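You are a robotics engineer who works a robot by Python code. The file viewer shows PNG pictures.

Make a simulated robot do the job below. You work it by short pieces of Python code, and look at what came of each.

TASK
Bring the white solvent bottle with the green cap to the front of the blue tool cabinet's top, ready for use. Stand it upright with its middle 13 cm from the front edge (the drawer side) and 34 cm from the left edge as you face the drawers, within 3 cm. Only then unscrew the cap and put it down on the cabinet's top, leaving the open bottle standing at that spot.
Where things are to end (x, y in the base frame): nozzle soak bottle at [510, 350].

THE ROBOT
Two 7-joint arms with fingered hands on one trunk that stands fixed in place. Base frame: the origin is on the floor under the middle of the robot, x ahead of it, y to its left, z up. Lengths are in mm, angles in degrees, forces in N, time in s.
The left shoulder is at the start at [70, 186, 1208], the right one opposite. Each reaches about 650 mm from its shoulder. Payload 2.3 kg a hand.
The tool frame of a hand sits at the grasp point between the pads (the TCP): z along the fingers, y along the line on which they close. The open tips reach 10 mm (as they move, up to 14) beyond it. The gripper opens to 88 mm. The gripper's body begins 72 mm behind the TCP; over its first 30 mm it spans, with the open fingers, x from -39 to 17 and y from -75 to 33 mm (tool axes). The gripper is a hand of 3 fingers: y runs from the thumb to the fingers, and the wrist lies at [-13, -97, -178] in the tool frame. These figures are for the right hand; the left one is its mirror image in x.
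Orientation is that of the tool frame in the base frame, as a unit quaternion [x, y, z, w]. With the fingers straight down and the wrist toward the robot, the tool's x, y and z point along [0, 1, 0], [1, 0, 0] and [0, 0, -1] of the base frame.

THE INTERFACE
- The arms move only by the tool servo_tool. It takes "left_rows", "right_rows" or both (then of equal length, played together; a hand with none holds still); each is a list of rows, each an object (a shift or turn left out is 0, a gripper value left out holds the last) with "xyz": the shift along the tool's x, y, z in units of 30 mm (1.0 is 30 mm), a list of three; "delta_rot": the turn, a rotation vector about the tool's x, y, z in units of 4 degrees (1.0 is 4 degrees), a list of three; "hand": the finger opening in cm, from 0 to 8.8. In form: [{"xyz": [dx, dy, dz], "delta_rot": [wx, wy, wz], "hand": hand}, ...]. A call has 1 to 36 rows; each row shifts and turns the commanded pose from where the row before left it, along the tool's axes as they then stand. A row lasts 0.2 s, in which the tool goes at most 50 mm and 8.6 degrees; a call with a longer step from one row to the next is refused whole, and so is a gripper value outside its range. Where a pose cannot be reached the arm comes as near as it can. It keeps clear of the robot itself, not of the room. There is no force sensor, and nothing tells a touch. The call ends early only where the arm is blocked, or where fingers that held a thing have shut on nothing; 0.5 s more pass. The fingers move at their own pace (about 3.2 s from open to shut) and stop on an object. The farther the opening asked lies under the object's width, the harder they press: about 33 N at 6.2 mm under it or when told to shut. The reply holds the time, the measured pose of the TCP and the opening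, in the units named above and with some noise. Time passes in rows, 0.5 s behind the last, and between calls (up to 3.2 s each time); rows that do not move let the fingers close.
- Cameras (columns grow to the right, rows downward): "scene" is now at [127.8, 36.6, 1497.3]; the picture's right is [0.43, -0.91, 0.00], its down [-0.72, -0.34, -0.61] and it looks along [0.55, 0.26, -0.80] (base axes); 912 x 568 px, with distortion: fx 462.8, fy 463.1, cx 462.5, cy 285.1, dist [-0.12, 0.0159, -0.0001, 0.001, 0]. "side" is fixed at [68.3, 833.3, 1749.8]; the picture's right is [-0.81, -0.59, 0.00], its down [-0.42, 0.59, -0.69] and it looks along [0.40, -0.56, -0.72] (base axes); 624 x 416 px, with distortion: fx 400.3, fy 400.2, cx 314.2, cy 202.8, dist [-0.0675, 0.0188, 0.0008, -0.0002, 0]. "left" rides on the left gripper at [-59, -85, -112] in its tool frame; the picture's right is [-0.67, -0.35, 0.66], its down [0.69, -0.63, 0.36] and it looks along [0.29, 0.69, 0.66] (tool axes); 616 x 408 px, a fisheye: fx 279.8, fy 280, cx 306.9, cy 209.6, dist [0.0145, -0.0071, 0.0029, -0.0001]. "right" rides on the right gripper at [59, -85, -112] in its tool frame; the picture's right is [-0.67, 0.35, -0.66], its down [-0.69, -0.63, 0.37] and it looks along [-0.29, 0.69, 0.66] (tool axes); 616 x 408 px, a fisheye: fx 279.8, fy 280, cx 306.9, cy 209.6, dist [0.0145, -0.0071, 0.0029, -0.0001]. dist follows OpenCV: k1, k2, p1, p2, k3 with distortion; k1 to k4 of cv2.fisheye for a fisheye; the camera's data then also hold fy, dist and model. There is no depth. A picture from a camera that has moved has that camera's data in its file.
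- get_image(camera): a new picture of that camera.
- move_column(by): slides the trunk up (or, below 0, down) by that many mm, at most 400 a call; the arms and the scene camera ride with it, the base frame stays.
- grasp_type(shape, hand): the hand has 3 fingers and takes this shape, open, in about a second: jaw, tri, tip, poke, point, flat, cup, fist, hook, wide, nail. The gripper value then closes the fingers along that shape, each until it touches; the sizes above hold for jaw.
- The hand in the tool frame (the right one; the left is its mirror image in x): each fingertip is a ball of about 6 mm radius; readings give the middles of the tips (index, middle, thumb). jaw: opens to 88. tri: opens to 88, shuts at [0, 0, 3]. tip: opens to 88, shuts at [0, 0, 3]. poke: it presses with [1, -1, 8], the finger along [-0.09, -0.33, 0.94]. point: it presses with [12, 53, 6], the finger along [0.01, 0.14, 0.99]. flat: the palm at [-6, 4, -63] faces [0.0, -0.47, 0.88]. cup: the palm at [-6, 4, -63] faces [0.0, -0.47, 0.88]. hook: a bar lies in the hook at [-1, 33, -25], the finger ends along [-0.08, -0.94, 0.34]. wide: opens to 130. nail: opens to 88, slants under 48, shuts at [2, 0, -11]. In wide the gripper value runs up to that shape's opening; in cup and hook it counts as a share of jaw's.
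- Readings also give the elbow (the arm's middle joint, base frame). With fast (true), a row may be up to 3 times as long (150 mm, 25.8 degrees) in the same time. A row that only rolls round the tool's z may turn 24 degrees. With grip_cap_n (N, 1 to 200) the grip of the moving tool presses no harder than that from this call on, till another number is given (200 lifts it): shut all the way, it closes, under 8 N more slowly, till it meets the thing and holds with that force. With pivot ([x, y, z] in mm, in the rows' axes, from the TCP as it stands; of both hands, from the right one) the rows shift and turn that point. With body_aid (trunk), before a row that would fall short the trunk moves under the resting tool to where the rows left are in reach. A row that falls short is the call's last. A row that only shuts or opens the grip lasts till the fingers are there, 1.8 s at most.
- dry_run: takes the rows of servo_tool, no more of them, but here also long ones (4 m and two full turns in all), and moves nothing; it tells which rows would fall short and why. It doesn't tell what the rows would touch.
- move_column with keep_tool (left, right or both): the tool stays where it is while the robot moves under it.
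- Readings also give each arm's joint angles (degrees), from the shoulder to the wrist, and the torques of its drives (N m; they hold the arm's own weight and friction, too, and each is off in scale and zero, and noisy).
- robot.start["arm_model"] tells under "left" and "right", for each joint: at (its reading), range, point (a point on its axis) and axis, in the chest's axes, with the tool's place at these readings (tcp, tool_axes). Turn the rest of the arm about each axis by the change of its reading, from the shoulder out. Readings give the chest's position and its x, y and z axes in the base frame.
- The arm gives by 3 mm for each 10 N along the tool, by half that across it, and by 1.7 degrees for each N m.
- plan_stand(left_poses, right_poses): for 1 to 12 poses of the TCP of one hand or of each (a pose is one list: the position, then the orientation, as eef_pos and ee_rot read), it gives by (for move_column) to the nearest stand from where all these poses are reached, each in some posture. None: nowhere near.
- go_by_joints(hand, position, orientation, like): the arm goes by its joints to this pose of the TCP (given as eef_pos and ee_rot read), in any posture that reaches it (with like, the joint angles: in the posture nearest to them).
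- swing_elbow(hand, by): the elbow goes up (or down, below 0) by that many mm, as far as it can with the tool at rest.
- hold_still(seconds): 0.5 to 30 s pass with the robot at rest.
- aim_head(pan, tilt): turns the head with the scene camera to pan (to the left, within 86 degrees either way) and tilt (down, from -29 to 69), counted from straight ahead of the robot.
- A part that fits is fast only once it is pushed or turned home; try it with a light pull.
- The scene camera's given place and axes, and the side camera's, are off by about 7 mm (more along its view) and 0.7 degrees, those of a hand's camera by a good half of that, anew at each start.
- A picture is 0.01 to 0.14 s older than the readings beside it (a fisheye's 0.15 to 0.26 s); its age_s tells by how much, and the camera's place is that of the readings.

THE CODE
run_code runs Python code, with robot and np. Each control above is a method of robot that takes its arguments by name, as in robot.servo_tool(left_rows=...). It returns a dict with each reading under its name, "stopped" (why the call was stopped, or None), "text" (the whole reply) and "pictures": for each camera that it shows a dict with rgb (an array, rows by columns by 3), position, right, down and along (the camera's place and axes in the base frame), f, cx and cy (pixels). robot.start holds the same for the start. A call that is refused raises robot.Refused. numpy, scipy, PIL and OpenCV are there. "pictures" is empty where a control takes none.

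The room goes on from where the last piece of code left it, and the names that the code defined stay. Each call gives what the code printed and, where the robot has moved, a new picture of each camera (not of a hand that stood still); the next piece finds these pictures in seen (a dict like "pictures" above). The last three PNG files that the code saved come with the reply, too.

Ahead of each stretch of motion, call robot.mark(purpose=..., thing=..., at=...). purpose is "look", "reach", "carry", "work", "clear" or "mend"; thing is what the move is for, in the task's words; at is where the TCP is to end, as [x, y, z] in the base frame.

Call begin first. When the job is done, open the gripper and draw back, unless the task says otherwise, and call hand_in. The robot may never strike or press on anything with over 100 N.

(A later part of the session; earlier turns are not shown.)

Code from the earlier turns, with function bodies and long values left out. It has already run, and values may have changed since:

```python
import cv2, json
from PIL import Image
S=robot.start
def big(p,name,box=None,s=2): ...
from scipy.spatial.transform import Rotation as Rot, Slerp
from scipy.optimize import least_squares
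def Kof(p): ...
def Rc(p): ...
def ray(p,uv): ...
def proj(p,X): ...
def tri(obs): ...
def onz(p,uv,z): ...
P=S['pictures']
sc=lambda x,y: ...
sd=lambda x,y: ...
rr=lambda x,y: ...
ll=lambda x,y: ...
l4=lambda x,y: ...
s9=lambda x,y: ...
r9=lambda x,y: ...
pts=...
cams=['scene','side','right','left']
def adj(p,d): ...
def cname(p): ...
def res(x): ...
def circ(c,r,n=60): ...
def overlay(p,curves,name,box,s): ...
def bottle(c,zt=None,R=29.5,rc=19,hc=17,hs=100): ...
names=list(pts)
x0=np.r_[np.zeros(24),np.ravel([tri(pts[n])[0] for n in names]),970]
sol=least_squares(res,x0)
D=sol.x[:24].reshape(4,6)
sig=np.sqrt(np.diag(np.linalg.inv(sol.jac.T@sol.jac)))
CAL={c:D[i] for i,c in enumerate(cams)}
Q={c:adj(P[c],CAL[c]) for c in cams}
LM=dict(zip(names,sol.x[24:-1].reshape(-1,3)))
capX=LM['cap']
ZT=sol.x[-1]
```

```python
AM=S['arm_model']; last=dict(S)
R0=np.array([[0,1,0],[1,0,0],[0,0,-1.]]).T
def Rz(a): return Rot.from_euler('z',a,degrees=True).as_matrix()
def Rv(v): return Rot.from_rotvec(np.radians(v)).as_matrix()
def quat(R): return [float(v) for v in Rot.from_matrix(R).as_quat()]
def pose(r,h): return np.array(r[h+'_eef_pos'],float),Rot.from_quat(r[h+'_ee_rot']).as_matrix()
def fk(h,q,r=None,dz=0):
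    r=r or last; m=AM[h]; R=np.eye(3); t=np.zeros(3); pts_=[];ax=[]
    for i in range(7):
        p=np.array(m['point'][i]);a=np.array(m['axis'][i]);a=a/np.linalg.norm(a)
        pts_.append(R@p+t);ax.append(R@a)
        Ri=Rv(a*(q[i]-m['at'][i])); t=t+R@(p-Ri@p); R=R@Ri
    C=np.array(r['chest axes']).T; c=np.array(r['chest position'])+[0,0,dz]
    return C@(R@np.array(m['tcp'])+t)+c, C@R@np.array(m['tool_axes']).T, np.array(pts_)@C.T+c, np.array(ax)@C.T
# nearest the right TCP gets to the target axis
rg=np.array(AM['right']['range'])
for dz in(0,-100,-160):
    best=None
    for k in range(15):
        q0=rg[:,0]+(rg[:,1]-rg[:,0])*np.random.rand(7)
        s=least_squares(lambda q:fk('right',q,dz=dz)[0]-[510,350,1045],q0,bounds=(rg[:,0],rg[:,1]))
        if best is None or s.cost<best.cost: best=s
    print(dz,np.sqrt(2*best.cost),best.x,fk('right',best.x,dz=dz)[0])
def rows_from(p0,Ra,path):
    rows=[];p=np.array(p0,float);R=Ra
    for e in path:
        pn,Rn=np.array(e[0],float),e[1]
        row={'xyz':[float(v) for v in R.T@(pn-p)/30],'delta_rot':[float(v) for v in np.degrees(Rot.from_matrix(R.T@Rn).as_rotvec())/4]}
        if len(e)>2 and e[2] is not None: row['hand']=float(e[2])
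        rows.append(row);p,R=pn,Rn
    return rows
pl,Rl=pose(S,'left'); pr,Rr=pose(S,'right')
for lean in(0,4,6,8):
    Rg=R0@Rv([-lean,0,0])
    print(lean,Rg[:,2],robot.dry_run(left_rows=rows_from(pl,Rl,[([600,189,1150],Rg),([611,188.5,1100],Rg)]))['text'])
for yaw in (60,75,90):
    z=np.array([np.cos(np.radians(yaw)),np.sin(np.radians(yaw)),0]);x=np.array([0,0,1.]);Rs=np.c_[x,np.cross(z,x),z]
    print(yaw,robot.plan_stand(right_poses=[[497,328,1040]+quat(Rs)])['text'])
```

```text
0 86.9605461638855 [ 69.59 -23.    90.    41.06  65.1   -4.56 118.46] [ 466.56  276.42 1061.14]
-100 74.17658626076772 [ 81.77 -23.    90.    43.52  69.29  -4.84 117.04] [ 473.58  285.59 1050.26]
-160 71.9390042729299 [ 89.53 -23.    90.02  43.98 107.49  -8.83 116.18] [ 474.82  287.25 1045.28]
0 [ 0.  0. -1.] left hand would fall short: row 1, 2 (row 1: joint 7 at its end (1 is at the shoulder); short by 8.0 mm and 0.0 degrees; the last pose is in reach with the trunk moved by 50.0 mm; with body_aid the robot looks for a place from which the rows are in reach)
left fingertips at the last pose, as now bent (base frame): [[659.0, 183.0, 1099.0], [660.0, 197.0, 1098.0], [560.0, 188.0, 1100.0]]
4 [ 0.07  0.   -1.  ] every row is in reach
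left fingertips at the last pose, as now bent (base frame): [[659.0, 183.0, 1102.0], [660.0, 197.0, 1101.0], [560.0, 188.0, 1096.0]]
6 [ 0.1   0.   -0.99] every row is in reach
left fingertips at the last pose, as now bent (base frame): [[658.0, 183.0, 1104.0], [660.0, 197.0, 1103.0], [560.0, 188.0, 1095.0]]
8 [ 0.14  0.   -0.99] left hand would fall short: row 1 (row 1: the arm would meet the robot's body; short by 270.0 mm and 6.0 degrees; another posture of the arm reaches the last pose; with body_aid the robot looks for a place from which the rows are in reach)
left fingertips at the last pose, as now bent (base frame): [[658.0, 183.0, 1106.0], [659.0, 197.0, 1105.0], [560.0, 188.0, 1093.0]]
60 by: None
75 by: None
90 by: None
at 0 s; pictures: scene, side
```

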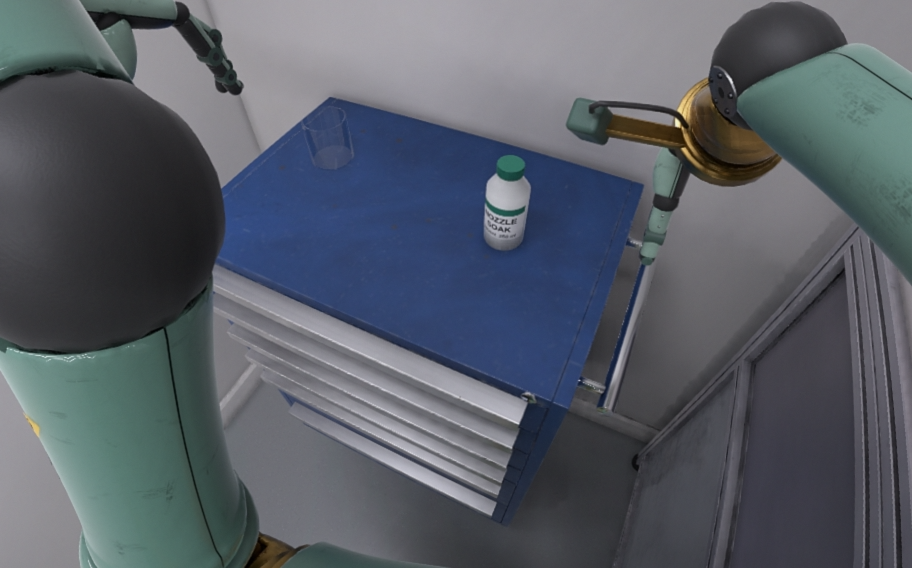

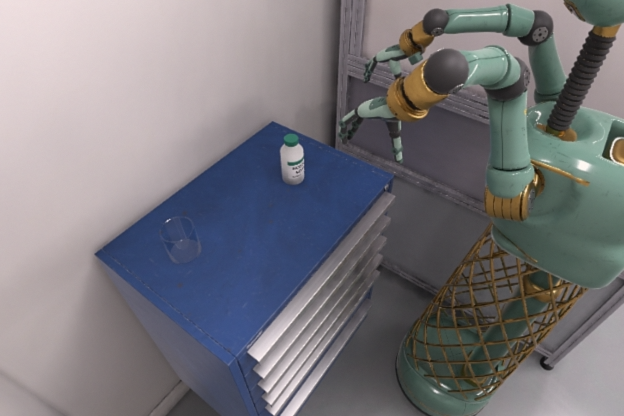

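```python
def ik(h,p,R,q0,dz=0,w=0.02):
    rg=np.array(AM[h]['range']);q0=np.clip(q0,rg[:,0]+1.1,rg[:,1]-1.1)
    def f(q):
        a,B,_,_=fk(h,q,dz=dz); return np.r_[a-p,3*np.degrees(Rot.from_matrix(B.T@R).as_rotvec()),w*(q-q0)]
    s=least_squares(f,q0,bounds=(rg[:,0]+1,rg[:,1]-1)); return s.x,np.linalg.norm(s.fun[:6])
qs=np.array(S['left_joint angles'])
for name,q0 in(('same',np.array([110,20,-87,40,-90,55,160.])),('flip',np.array([100,25,-70,40,70,-55,0.]))):
    print(name)
    for p,R in(([596,189,1145],R0@Rv([-4,0,0])),([611,188.5,1100],R0@Rv([-4,0,0])),([611,188.5,1100],R0@Rv([-3,0,0]))):
        q,e=ik('left',np.array(p),R,q0);print(p,q,round(e,1),fk('left',q)[2][3])
    for yaw in range(-50,100,15):
        q,e=ik('left',np.array([510,350,1100]),Rz(yaw)@R0,q0);print(yaw,q,round(e,1),fk('left',q)[2][3])
qg,e=ik('left',np.array([596,189,1145]),R0@Rv([-4,0,0]),np.array([100,25,-70,40,70,-55,0.]))
for t in np.linspace(0,1,11):
    a,B,J,_=fk('left',qs+(qg-qs)*t);print(round(t,1),a,'cam',a+B@[-59,-85,-112],'wrist',J[5])
```

```text
same
[596, 189, 1145] [107.49 -16.15 -80.21  38.46 -88.02  62.29 155.24] 0.0 [ 286.88  144.43 1272.76]
[611, 188.5, 1100] [100.57 -12.57 -80.56  30.67 -87.45  56.44 158.62] 0.0 [ 295.16  158.65 1246.7 ]
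[611, 188.5, 1100] [ 99.96  -9.72 -82.15  24.54 -88.56  57.81 162.7 ] 0.0 [ 296.53  170.11 1245.13]
-50 [102.23  26.6  -73.49  11.98 -76.27  90.43  94.68] 14.0 [ 261.77  308.41 1243.41]
-35 [105.36  19.81 -71.11  25.98 -81.49  85.76 100.5 ] 0.0 [ 272.51  284.29 1256.44]
-20 [110.55   6.96 -70.19  51.74 -83.38  77.51 100.6 ] 0.0 [ 283.02  235.47 1280.05]
-5 [111.65  -1.46 -72.04  64.39 -82.16  69.96 108.88] 0.0 [ 285.8   202.3  1286.55]
10 [110.8   -8.51 -74.77  71.64 -82.51  63.3  121.96] 0.0 [ 286.83  174.38 1284.4 ]
25 [108.7  -14.1  -78.06  74.53 -86.53  58.07 139.85] 0.0 [ 286.99  152.38 1276.95]
40 [104.93 -17.84 -83.38  73.24 -93.51  56.64 162.16] 0.0 [ 287.97  137.94 1263.89]
55 [ 99.93 -21.92 -90.61  79.19 -89.98  57.74 171.  ] 20.6 [ 287.58  122.23 1246.88]
70 [109.31 -22.   -75.56  86.82 -93.67  45.76 171.  ] 55.1 [ 280.05  121.24 1276.05]
85 [121.73 -22.   -54.83  98.59 -92.    23.13 171.  ] 86.6 [ 263.46  118.03 1312.54]
flip
[596, 189, 1145] [113.25 -14.21 -60.94  38.5   73.93 -55.95 -23.85] 0.0 [ 282.81  149.62 1287.76]
[611, 188.5, 1100] [105.12 -11.06 -61.59  30.71  74.2  -51.35 -20.66] 0.0 [ 293.46  162.24 1257.55]
[611, 188.5, 1100] [103.59  -8.64 -63.46  24.58  73.03 -53.76 -16.65] 0.0 [ 295.37  172.27 1252.44]
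-50 [104.44  27.61 -52.15  11.96  81.41 -88.01 -85.41] 14.0 [ 261.79  308.4  1243.35]
-35 [109.64  21.93 -52.02  26.05  77.98 -80.83 -79.38] 0.0 [ 268.36  288.53 1264.27]
-20 [119.36  11.97 -49.73  51.77  74.85 -66.68 -78.55] 0.0 [ 269.27  250.89 1303.52]
-5 [122.51   4.37 -51.44  64.4   77.3  -56.65 -70.48] 0.0 [ 269.    221.66 1318.32]
10 [122.09  -3.27 -55.24  71.65  79.6  -49.92 -57.62] 0.0 [ 271.48  192.11 1319.34]
25 [119.4  -10.1  -60.06  74.54  77.66 -46.01 -38.95] 0.0 [ 275.    165.79 1310.83]
40 [114.26 -15.52 -67.43  73.26  72.32 -46.82 -15.5 ] 0.0 [ 279.87  145.53 1293.42]
55 [107.76 -18.07 -76.69  67.73  65.98 -52.93   9.29] 0.0 [ 285.45  136.6  1271.98]
70 [102.35 -16.52 -84.85  57.4   59.94 -63.05  33.03] 0.0 [ 291.16  143.18 1254.83]
85 [ 99.37  -9.71 -90.02  39.31  54.92 -76.83  56.47] 0.0 [ 296.43  170.38 1245.89]
0.0 [ 296.54  339.65 1323.57] cam [ 211.28  280.74 1435.43] wrist [ 199.41  352.41 1501.22]
0.1 [ 385.63  362.4  1361.97] cam [ 262.94  292.23 1419.18] wrist [ 237.58  342.76 1499.25]
0.2 [ 458.72  368.46 1414.54] cam [ 322.57  299.81 1412.92] wrist [ 275.19  331.5  1492.66]
0.3 [ 507.64  368.06 1465.31] cam [ 380.56  300.93 1414.35] wrist [ 311.54  318.75 1481.64]
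0.4 [ 534.77  372.09 1497.57] cam [ 429.76  297.33 1416.1 ] wrist [ 345.98  304.66 1466.48]
0.5 [ 550.23  383.88 1497.94] cam [ 468.13  290.95 1409.21] wrist [ 377.93  289.39 1447.58]
0.6 [ 564.87  395.52 1460.26] cam [ 497.06  279.93 1387.51] wrist [ 406.91  273.1  1425.42]
0.7 [ 583.24  391.24 1388.6 ] cam [ 517.36  258.81 1351.52] wrist [ 432.53  255.99 1400.55]
0.8 [ 601.04  356.2  1297.65] cam [ 526.96  223.42 1309.22] wrist [ 454.5   238.24 1373.55]
0.9 [ 608.32  285.6  1209.18] cam [ 522.48  176.7  1272.61] wrist [ 472.67  220.07 1345.02]
1.0 [ 596.02  189.   1145.  ] cam [ 503.42  130.   1250.82] wrist [ 486.96  201.69 1315.57]
at 0 s; pictures: none, as the robot has not moved
```

```python
Rg=R0@Rv([-3.5,0,0]); ppre=np.array([585,190,1168.])
qg,e=ik('left',ppre,Rg,np.array([100,25,-70,40,70,-55,0.]));print(qg,e)
def show(r,h='left'):
    global last
    last={**last,**r}
    p,R=pose(r,h)
    print('t',r['time_s'],'stopped',r['stopped'],h,p,'yaw/tilt',Rot.from_matrix(R@R0.T).as_euler('ZYX',degrees=True),'w',r[h+'_width'])
    print('  q',r[h+'_joint angles'],'tau',r[h+'_joint torques'],'tips',r[h+'_fingertips'],'chest',r['chest position'])
robot.mark(purpose='reach',thing='white solvent bottle with the green cap',at=[611,188,1100])
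r=robot.go_by_joints(hand='left',position=[float(v) for v in ppre],orientation=quat(Rg),like=[float(v) for v in qg]);show(r);print(r['text'])
cmd={'left':(ppre,Rg),'right':(pr,Rr)}
```

```text
[117.19 -15.23 -61.16  41.14  73.27 -59.28 -24.6 ] 0.023680079931466612
t 4.0 stopped None left [ 589.2  190.5 1168.1] yaw/tilt [-0.25 -3.49  0.25] w 87.9
  q [120.0, -15.1, -55.5, 43.3, 68.3, -57.3, -25.4] tau [8.09, 0.85, -0.99, -1.58, 0.13, 0.5, 0.06] tips [[-5.6, 48.9, 2.3], [10.1, 49.6, 3.0], [-0.3, -49.8, 1.1]] chest [7.0, 1.0, 1208.8]
time_s: 4.0
left_eef_pos: [589.2, 190.5, 1168.1]
left_ee_rot: [0.708, 0.705, 0.023, 0.02]
left_width: 87.9
left_shape: jaw
left_fingertips: [[-5.6, 48.9, 2.3], [10.1, 49.6, 3.0], [-0.3, -49.8, 1.1]]
left_joint angles: [120.0, -15.1, -55.5, 43.3, 68.3, -57.3, -25.4]
left_joint torques: [8.09, 0.85, -0.99, -1.58, 0.13, 0.5, 0.06]
left_elbow: [271.6, 145.0, 1306.6]
right_eef_pos: [454.4, 3.7, 1229.7]
right_ee_rot: [0.707, 0.707, -0.001, 0.001]
right_width: 87.9
right_shape: jaw
right_fingertips: [[5.1, 49.0, 1.9], [-9.2, 50.0, 3.1], [0.1, -50.4, 0.4]]
right_joint angles: [157.4, -12.2, 31.4, 69.4, -25.9, -55.4, 42.0]
right_joint torques: [4.52, 2.54, -0.12, -2.78, -0.15, 0.28, 0.02]
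right_elbow: [172.7, -124.2, 1403.2]
trunk travel left (down, up): [-766.0, 74.0]
chest position: [7.0, 1.0, 1208.8]
chest axes: [[1.0, 0.0, -0.0056], [0.0, 1.0, -0.001], [0.0056, 0.001, 1.0]]
head pan, tilt: [25.2, 52.5]
at 4 s; pictures: scene, left, side
```

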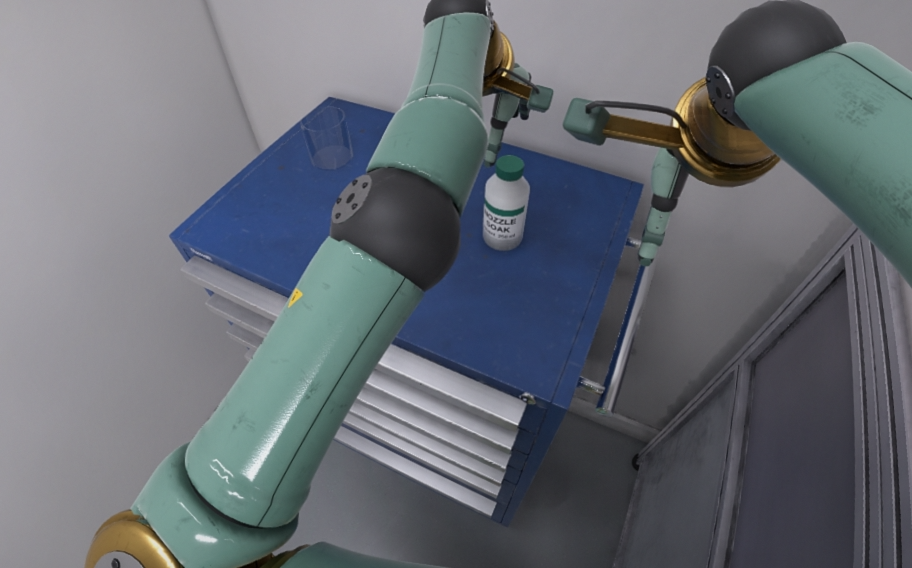

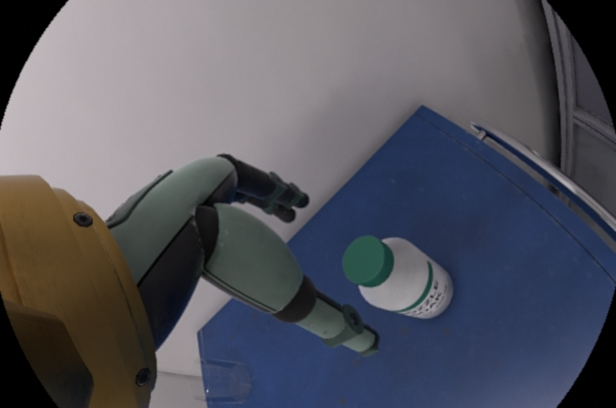

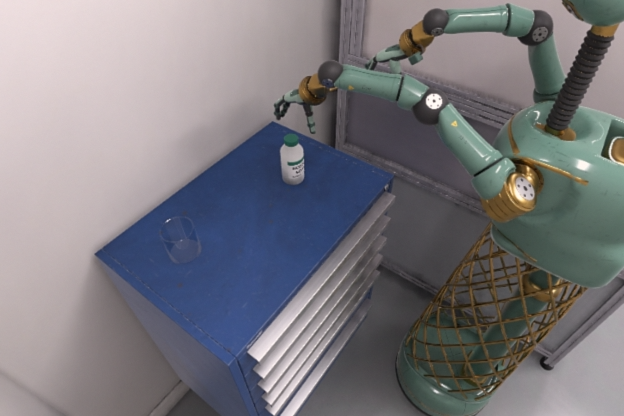

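```python
g=robot.get_image(camera='left');print(g['text'])
L1=g['pictures']['left']; SC1=seen['scene']; SD1=seen['side']
print(L1['position'],seen['left']['position'])
q=adj(L1,CAL['left'])
p,R=pose(g if 'left_eef_pos' in g else r,'left')
tips=[np.array([p+R@np.array(t)]) for t in r['left_fingertips']]
overlay(q,bottle(capX,R=30.5,rc=18.5,hc=15)+tips+[np.array([v]) for v in LM.values()],'a.png',(260,170,480,380),5)
overlay(q,[np.array([v]) for v in LM.values()],'b.png',(180,80,480,408),4)
big(L1,'c.png',(330,225,410,305),12)
```

```text
taken
[ 497.7  131.7 1274.7] [ 497.7  131.7 1274.7]
at 4 s; pictures: a.png, b.png, c.png
```

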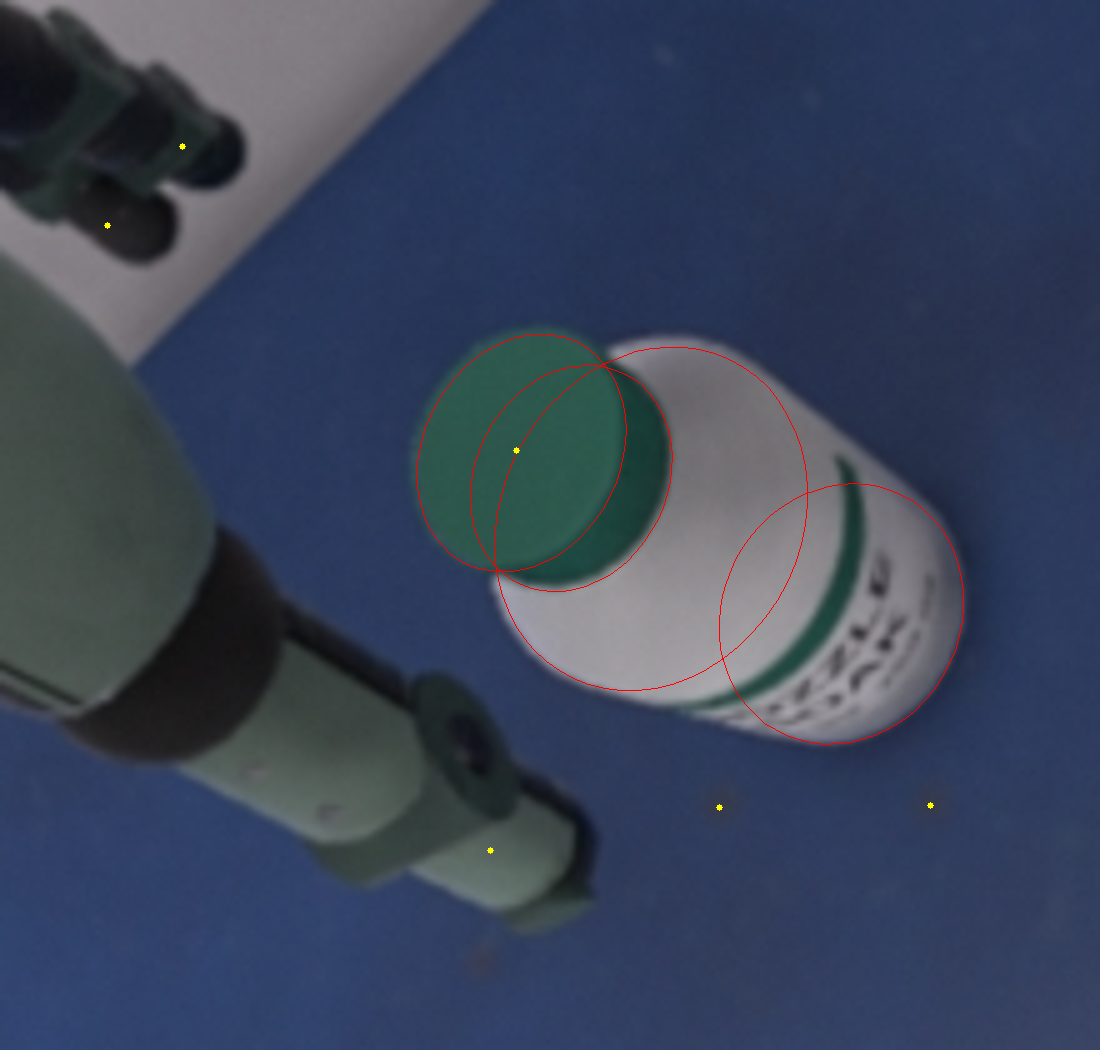

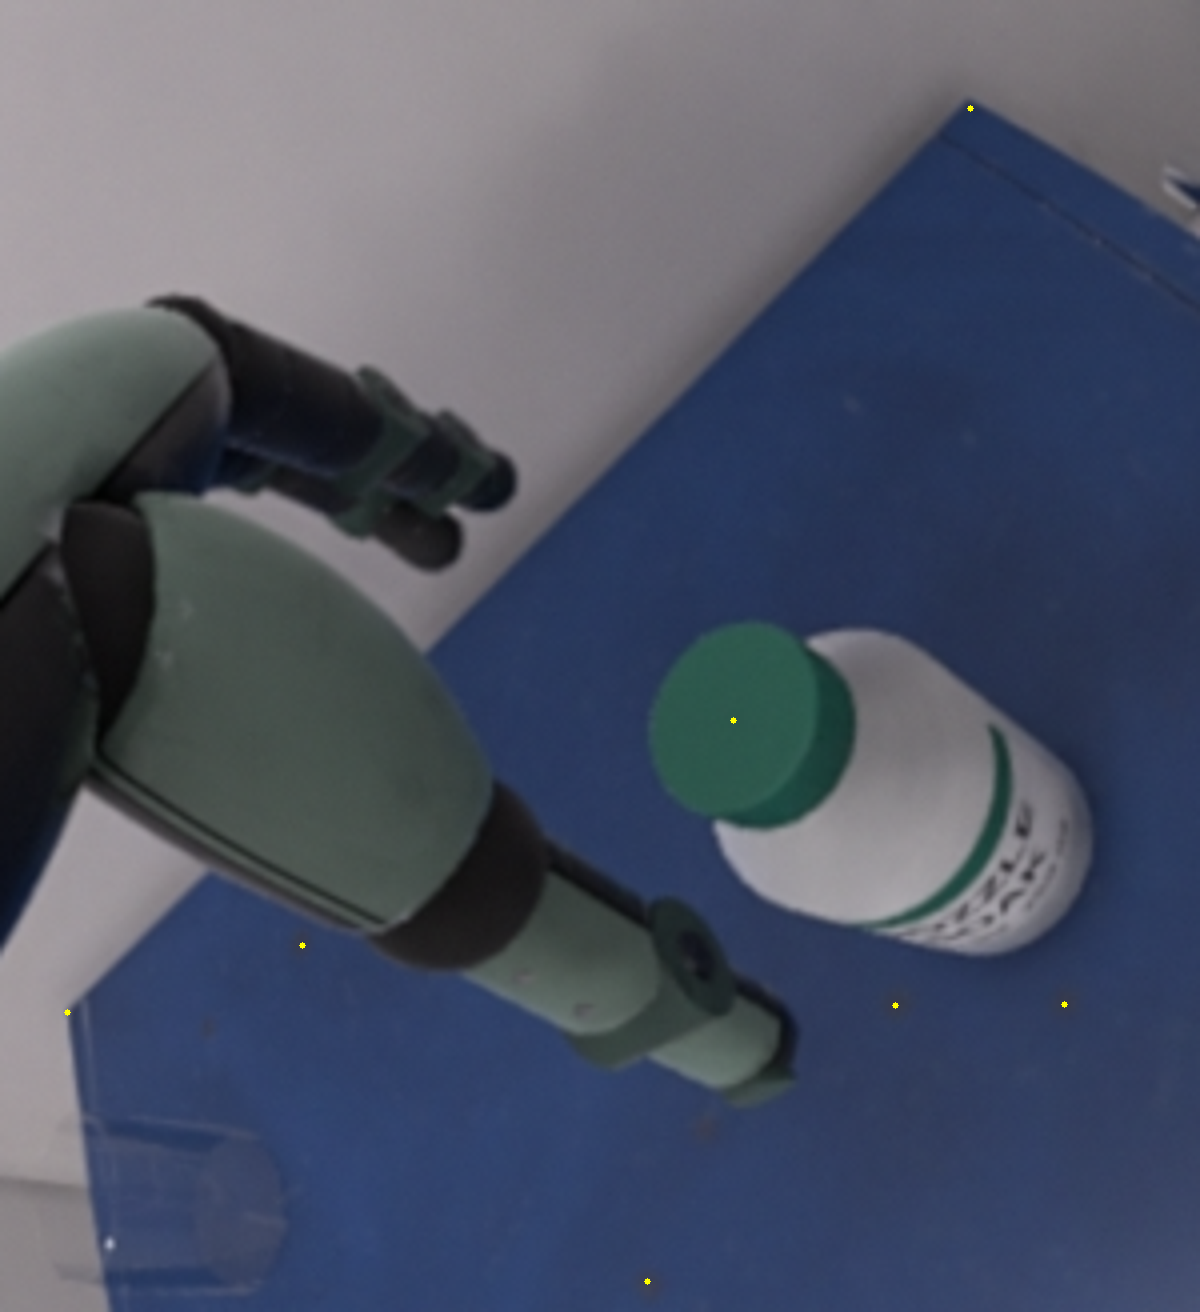

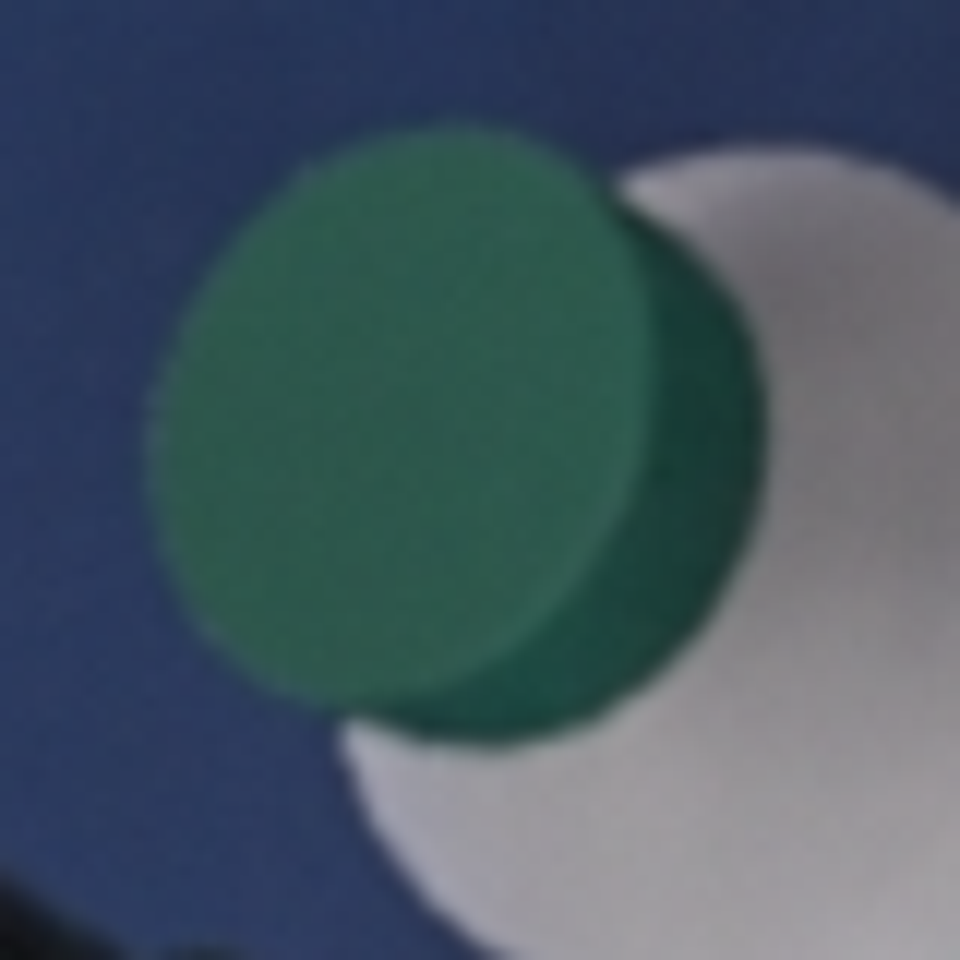

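```python
cr=lambda p,x0,y0,s:(lambda x,y:(p,np.array([x0+(x+.5)/s-.5,y0+(y+.5)/s-.5])))
la=cr(L1,260,170,5);lb=cr(L1,180,80,4);lc=cr(L1,330,225,12)
pts['cap'].append(lc(402,412));pts['br'].append(lb(970,99));pts['bl'].append(lb(66,1008));pts['sp5'].append(la(722,807));pts['sp6'].append(la(931,805));pts['sp2'].append(lb(209,1025))
camof={id(P[c]):c for c in cams};camof[id(L1)]='left'
def res(x):
    D=x[:24].reshape(4,6);X=x[24:-1].reshape(-1,3);r=[];cache={}
    for i,n in enumerate(names):
        for p,uv in pts[n]:
            if id(p) not in cache: cache[id(p)]=adj(p,D[cams.index(camof[id(p)])])
            r+=list((proj(cache[id(p)],X[i])[0]-uv)/0.5)
        if n!='cap': r.append((X[i,2]-x[-1])/0.5)
    for i in range(4):
        k=1 if i<2 else .55
        r+=list(D[i,:3]/(k*np.array([4,4,6])))+list(D[i,3:]/(k*.4))
    return np.array(r)
pts['sp2'].pop()
sol=least_squares(res,sol.x); print(sol.cost); D=sol.x[:24].reshape(4,6); print(D)
LM=dict(zip(names,sol.x[24:-1].reshape(-1,3)));print(LM)
sig=np.sqrt(np.diag(np.linalg.inv(sol.jac.T@sol.jac))); print(sol.x[-1],sig[-1],sig[24+12:24+15])
CAL={c:D[i] for i,c in enumerate(cams)};capX=LM['cap']; ZT=sol.x[-1]
def ease(n): 
    t=np.arange(1,n+1)/n; return t*t*(3-2*t)
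def rint(Ra,Rb,t): return Ra@Rot.from_rotvec(Rot.from_matrix(Ra.T@Rb).as_rotvec()*t).as_matrix()
def bez(ps,t):
    ps=[np.array(p,float) for p in ps]
    while len(ps)>1: ps=[a+(b-a)*t for a,b in zip(ps,ps[1:])]
    return ps[0]
print(robot.dry_run(left_rows=[{'xyz':[0,0,0]}])['text'])
p,R=pose(r,'left');print([p+R@np.array(t) for t in r['left_fingertips']])
pg=np.array([capX[0],capX[1]-1,capX[2]-5])
path=[(bez([p,pg+[-3,0,45],pg],t),rint(R,Rg,t),6.0) for t in ease(8)]
print(robot.dry_run(left_rows=rows_from(p,R,path))['text'])
```

```text
13.840587669125798
[[ 2.73  1.58  2.51  0.09  0.29 -0.18]
 [ 0.32  0.27  0.97 -0.18 -0.09  0.13]
 [ 0.66 -0.31 -2.71 -0.08  0.26  0.32]
 [-0.05  0.86  1.03 -0.06  0.09 -0.11]]
{'br': array([840.55,   7.48, 964.33]), 'fr': array([382.17,   7.87, 964.04]), 'bl': array([843.27, 686.46, 964.07]), 'fl': array([382.9 , 687.26, 964.18]), 'cap': array([ 611.8 ,  187.37, 1105.66]), 'sp1': array([557.39, 352.46, 964.14]), 'sp2': array([762.75, 463.37, 964.25]), 'sp3': array([601.58, 620.22, 964.26]), 'sp5': array([591.33, 235.59, 964.34]), 'sp6': array([561.68, 194.31, 964.37])}
964.2198635552083 2.3758581693712473 [2.11 1.66 2.26]
every row is in reach
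left fingertips at the last pose, as now bent (base frame): [[634.0, 185.0, 1169.0], [635.0, 199.0, 1168.0], [535.0, 190.0, 1164.0]]
[array([ 638.13,  184.7 , 1168.75]), array([ 638.93,  200.4 , 1168.17]), array([ 539.56,  190.42, 1163.97])]
every row is in reach
left fingertips at the last pose, as now bent (base frame): [[657.0, 181.0, 1102.0], [658.0, 195.0, 1101.0], [558.0, 186.0, 1097.0]]
at 4 s; pictures: scene, side
```

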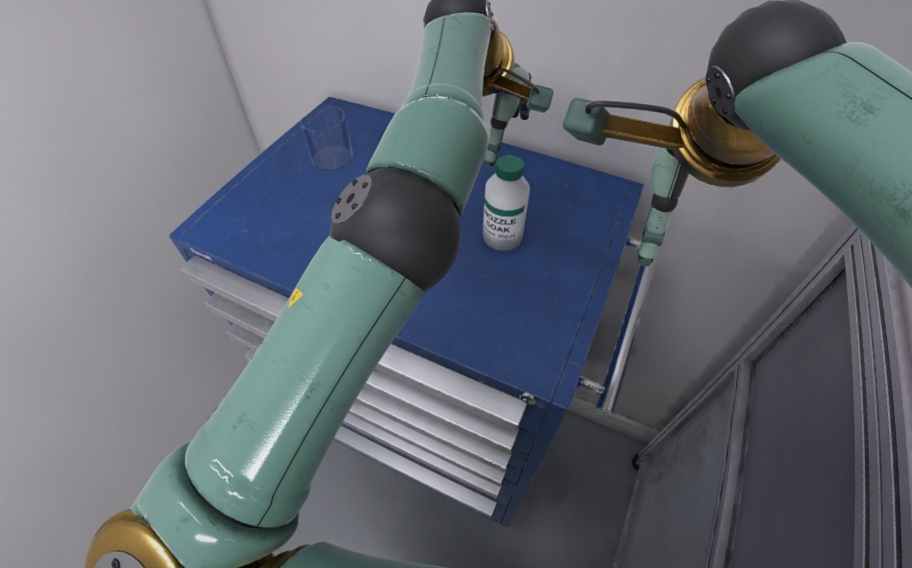

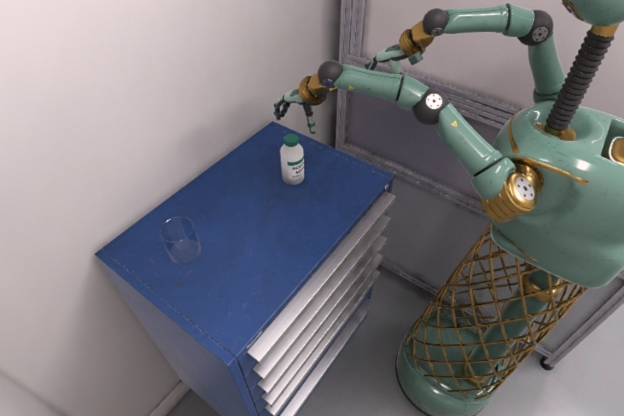

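```python
def go(h,path,dry=False,**kw):
    rows=rows_from(*cmd[h],path)
    if dry: print(robot.dry_run(**{h+'_rows':rows})['text']); return
    r=robot.servo_tool(**{h+'_rows':rows},**kw); cmd[h]=(np.array(path[-1][0],float),path[-1][1]); show(r,h); print('  cmd',cmd[h][0])
    extra=[l for l in r['text'].split('\n') if not l.startswith(('left_','right_','time_s','trunk','chest','head'))]
    if extra: print(extra)
    return r
pg=np.array([611.3,186.8,1101.0])
path=[(bez([ppre,pg+[-3,0,45],pg],t),Rg,5.6) for t in ease(8)]
r=go('left',path)
```

```text
t 6.2 stopped None left [ 617.2  186.8 1101.9] yaw/tilt [-0.17 -3.48  0.25] w 56.2
  q [106.9, -9.9, -55.0, 29.1, 66.0, -50.8, -18.4] tau [8.76, -0.43, -0.84, -1.36, 0.1, 0.44, 0.06] tips [[-4.7, 33.9, 3.0], [9.0, 33.6, 3.0], [0.3, -34.3, 2.6]] chest [7.3, 1.2, 1208.8]
  cmd [ 611.3  186.8 1101. ]
["left joints allow a turn about the tool's z of: [0.0, -20.0]"]
at 6 s; pictures: scene, left, side
```

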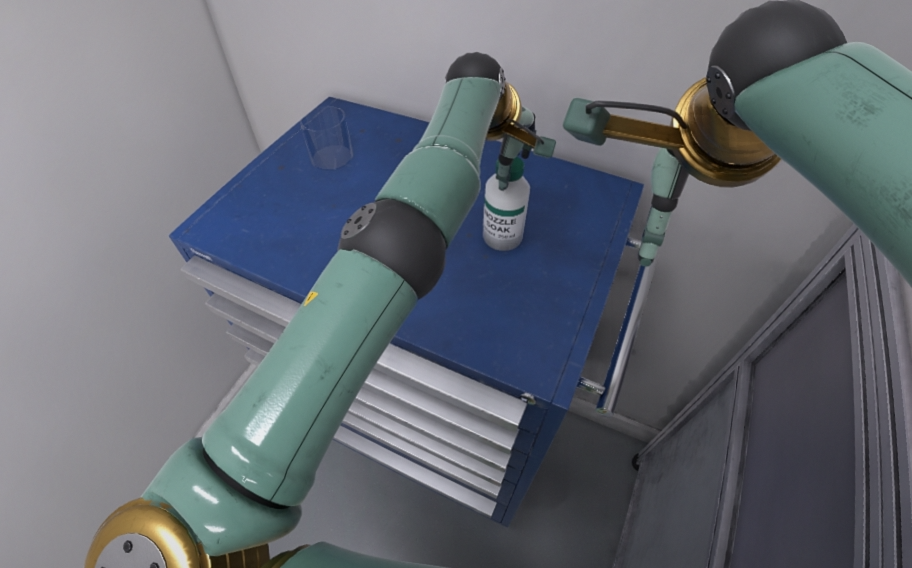

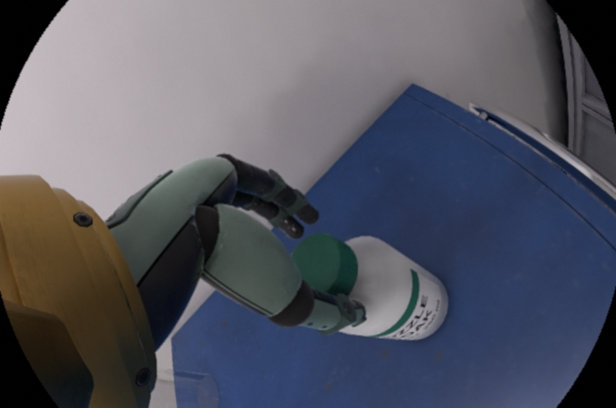

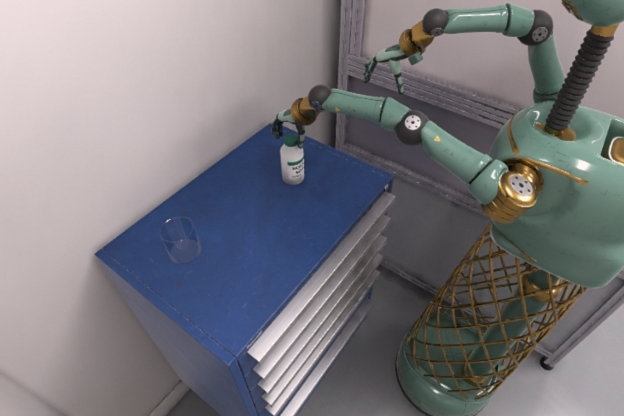

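```python
L2=robot.get_image(camera='left')['pictures']['left']
q=adj(L2,CAL['left']);p,R=pose(r,'left')
tips=[np.array([p+R@np.array(t)]) for t in r['left_fingertips']]
overlay(q,bottle(capX,R=30.5,rc=18.5,hc=15)+tips+[np.array([v]) for v in LM.values()],'a.png',(260,180,470,400),5)
overlay(adj(seen['side'],CAL['side']),bottle(capX,R=30.5,rc=18.5,hc=15)+tips,'b.png',(255,105,335,195),10)
R2=robot.get_image(camera='right')['pictures']['right']
overlay(adj(R2,CAL['right']),bottle(capX,R=30.5,rc=18.5,hc=15)+tips,'c.png',(120,30,240,170),8)
print(robot.dry_run(left_rows=[{'xyz':[0,0,0]}])['text'],tips)
```

```text
every row is in reach
left fingertips at the last pose, as now bent (base frame): [[645.0, 182.0, 1100.0], [645.0, 196.0, 1100.0], [577.0, 187.0, 1096.0]] [array([[ 651.21,  182.01, 1100.94]]), array([[ 650.94,  195.71, 1100.99]]), array([[ 583.12,  187.21, 1097.22]])]
at 6 s; pictures: scene, side, a.png, b.png, c.png
```

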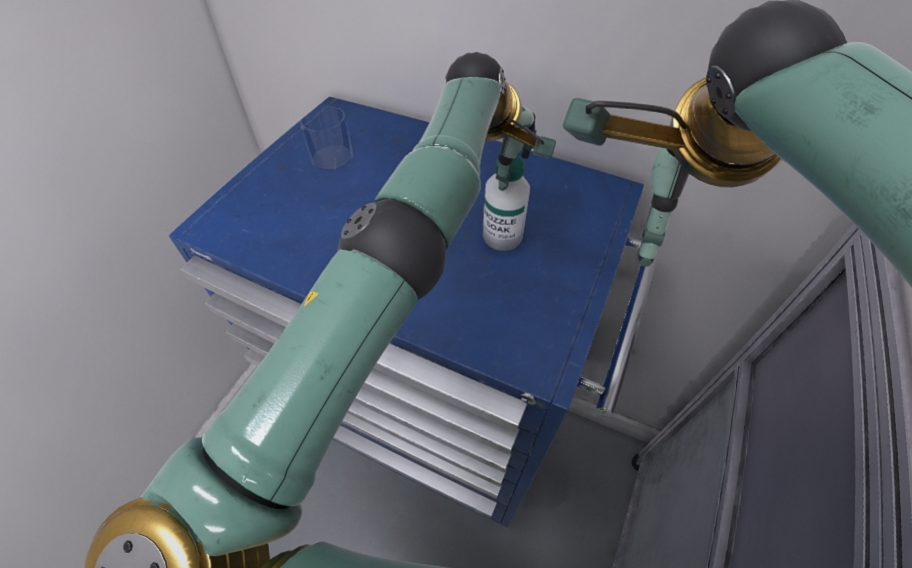

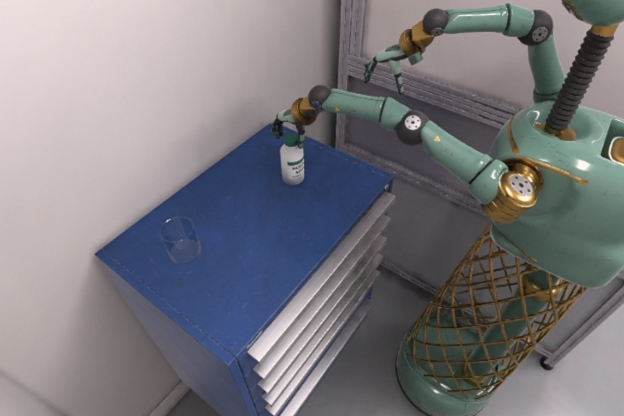

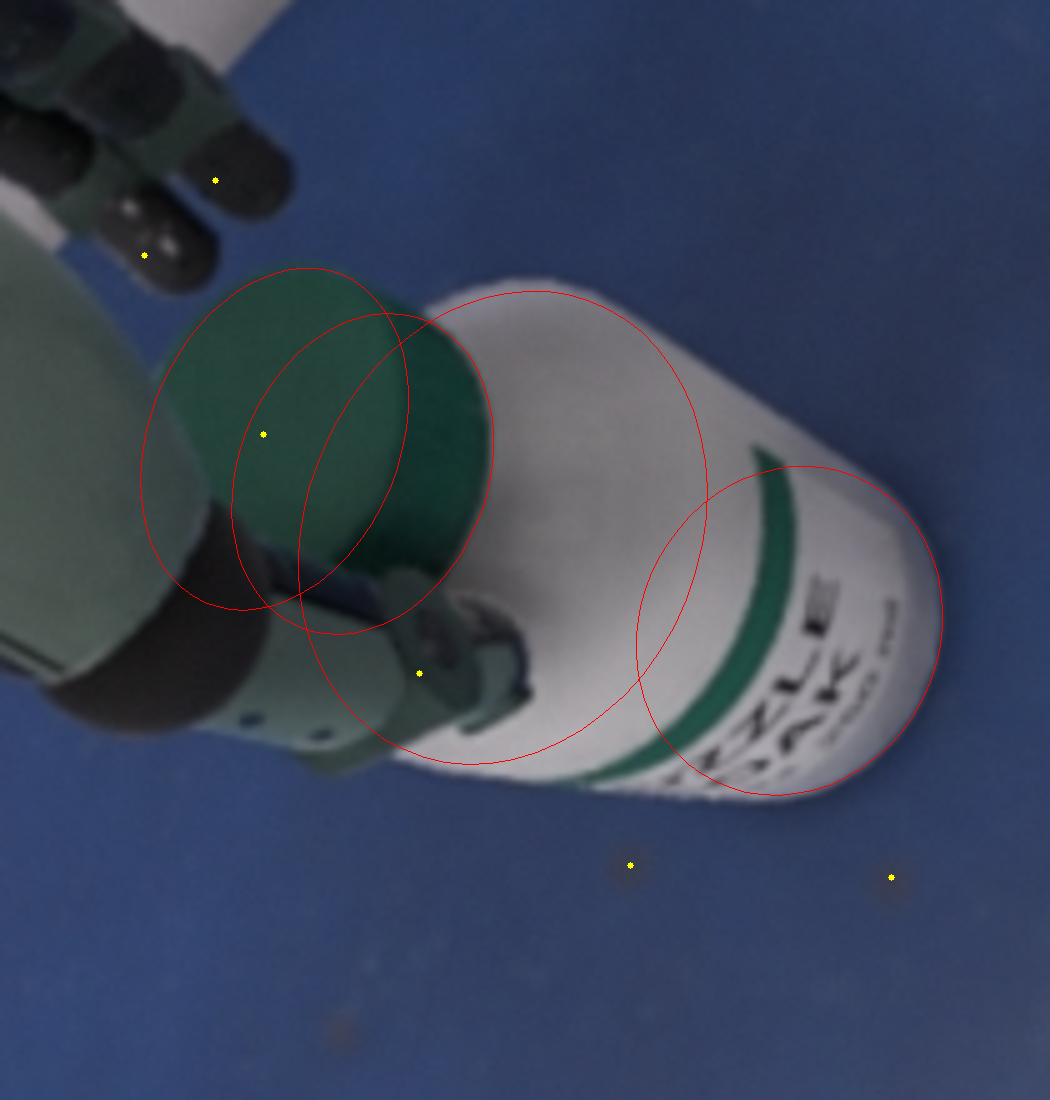

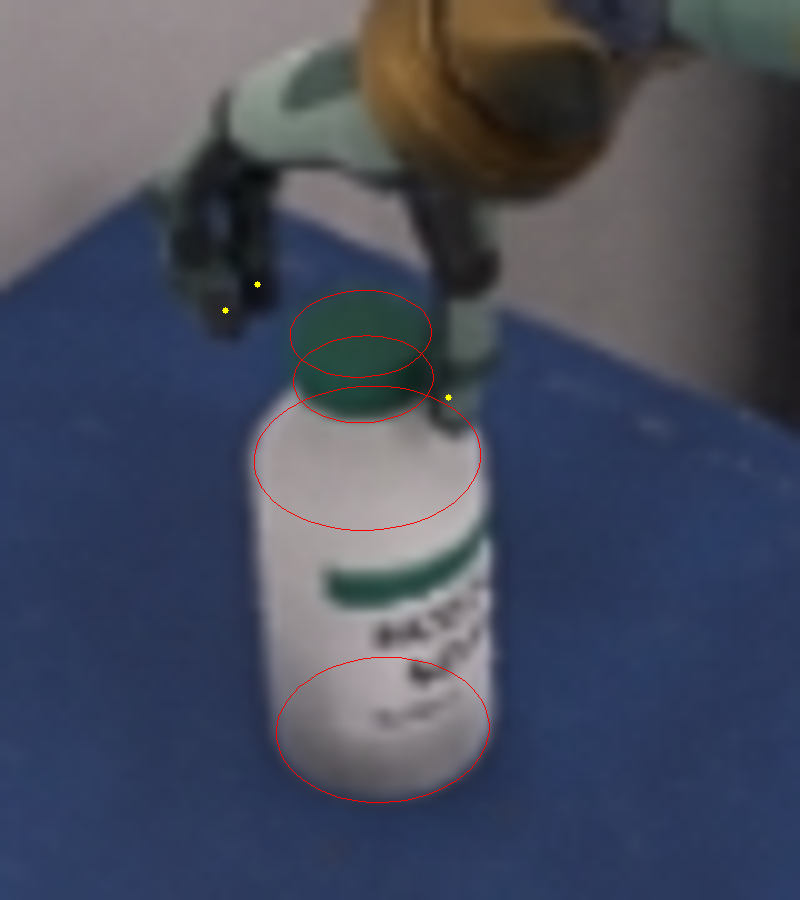

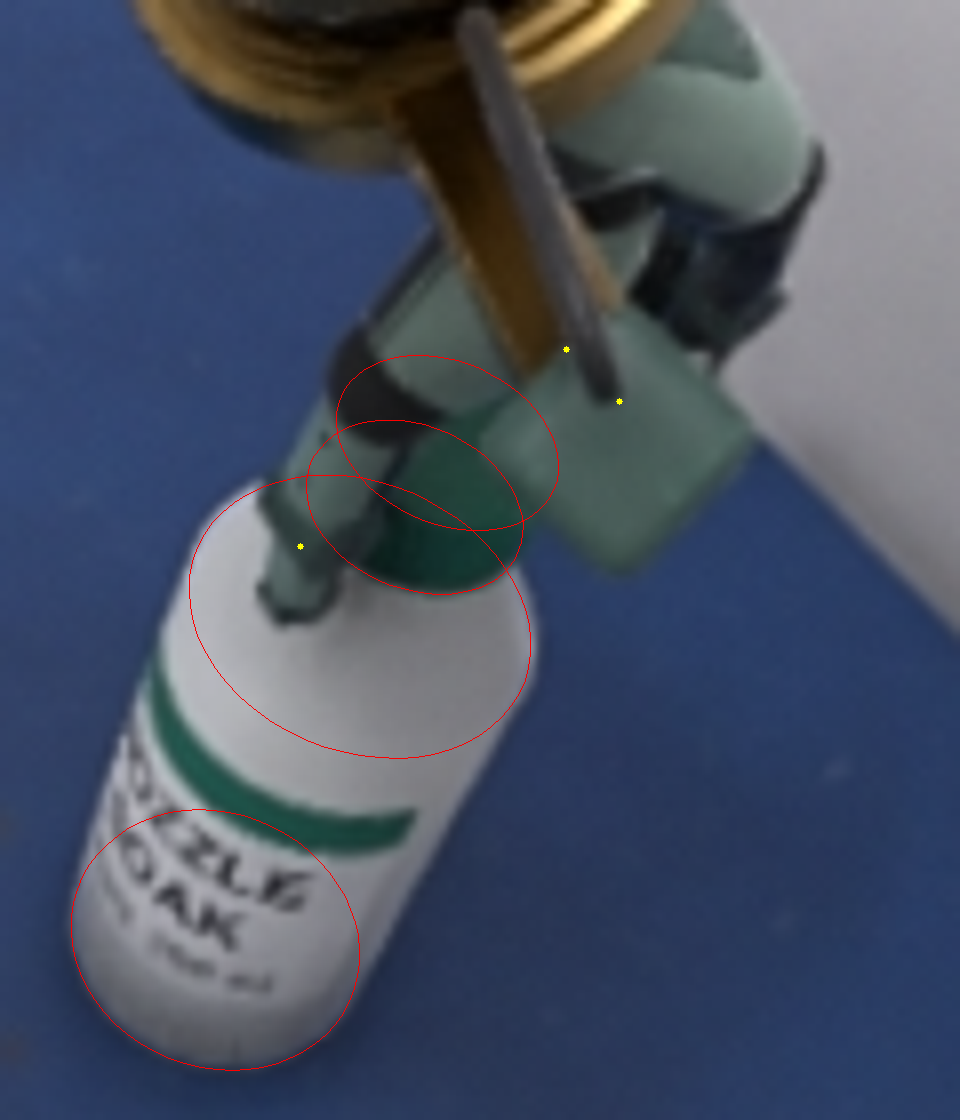

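```python
pg2=pg+[-5.3,0,2.5]
r=go('left',[(pg2,Rg,5.0),(pg2,Rg,4.4),(pg2,Rg,0.0)])
L3=robot.get_image(camera='left')['pictures']['left']
def views(r,c,extra=[]):
    p,R=pose(r,'left');tips=[np.array([p+R@np.array(t)]) for t in r['left_fingertips']];out={}
    for cam,n,hw,s in(('left','a.png',115,4.5),('side','b.png',48,10),('right','c.png',70,7)):
        pic=robot.get_image(camera=cam)['pictures'][cam];q=adj(pic,CAL[cam]);out[cam]=q
        u,v=proj(q,np.array(c)-[0,0,40])[0].astype(int);box=(u-hw,v-hw,u+hw,v+hw);print(cam,box,s)
        overlay(q,bottle(c,zt=c[2]-141.4,R=31,rc=18.7,hc=15,hs=102)+tips+extra,n,box,s)
    return out
V=views(r,capX)
```

```text
t 8.5 stopped None left [ 609.4  187.5 1103.3] yaw/tilt [-0.17 -3.48  0.25] w 24.1
  q [109.9, -12.7, -53.2, 37.0, 67.5, -49.3, -23.0] tau [8.45, 0.21, -1.04, -1.79, 0.13, 0.47, 0.04] tips [[-4.7, 20.7, 3.2], [9.1, 20.5, 3.2], [-0.4, -20.7, 1.9]] chest [7.3, 1.1, 1208.8]
  cmd [ 606.   186.8 1103.5]
["left joints allow a turn about the tool's z of: [10.0, -30.0]"]
left (np.int64(238), np.int64(160), np.int64(468), np.int64(390)) 4.5
side (np.int64(243), np.int64(101), np.int64(339), np.int64(197)) 10
right (np.int64(95), np.int64(35), np.int64(235), np.int64(175)) 7
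at 9 s; pictures: scene, left, side, a.png, b.png, c.png
```

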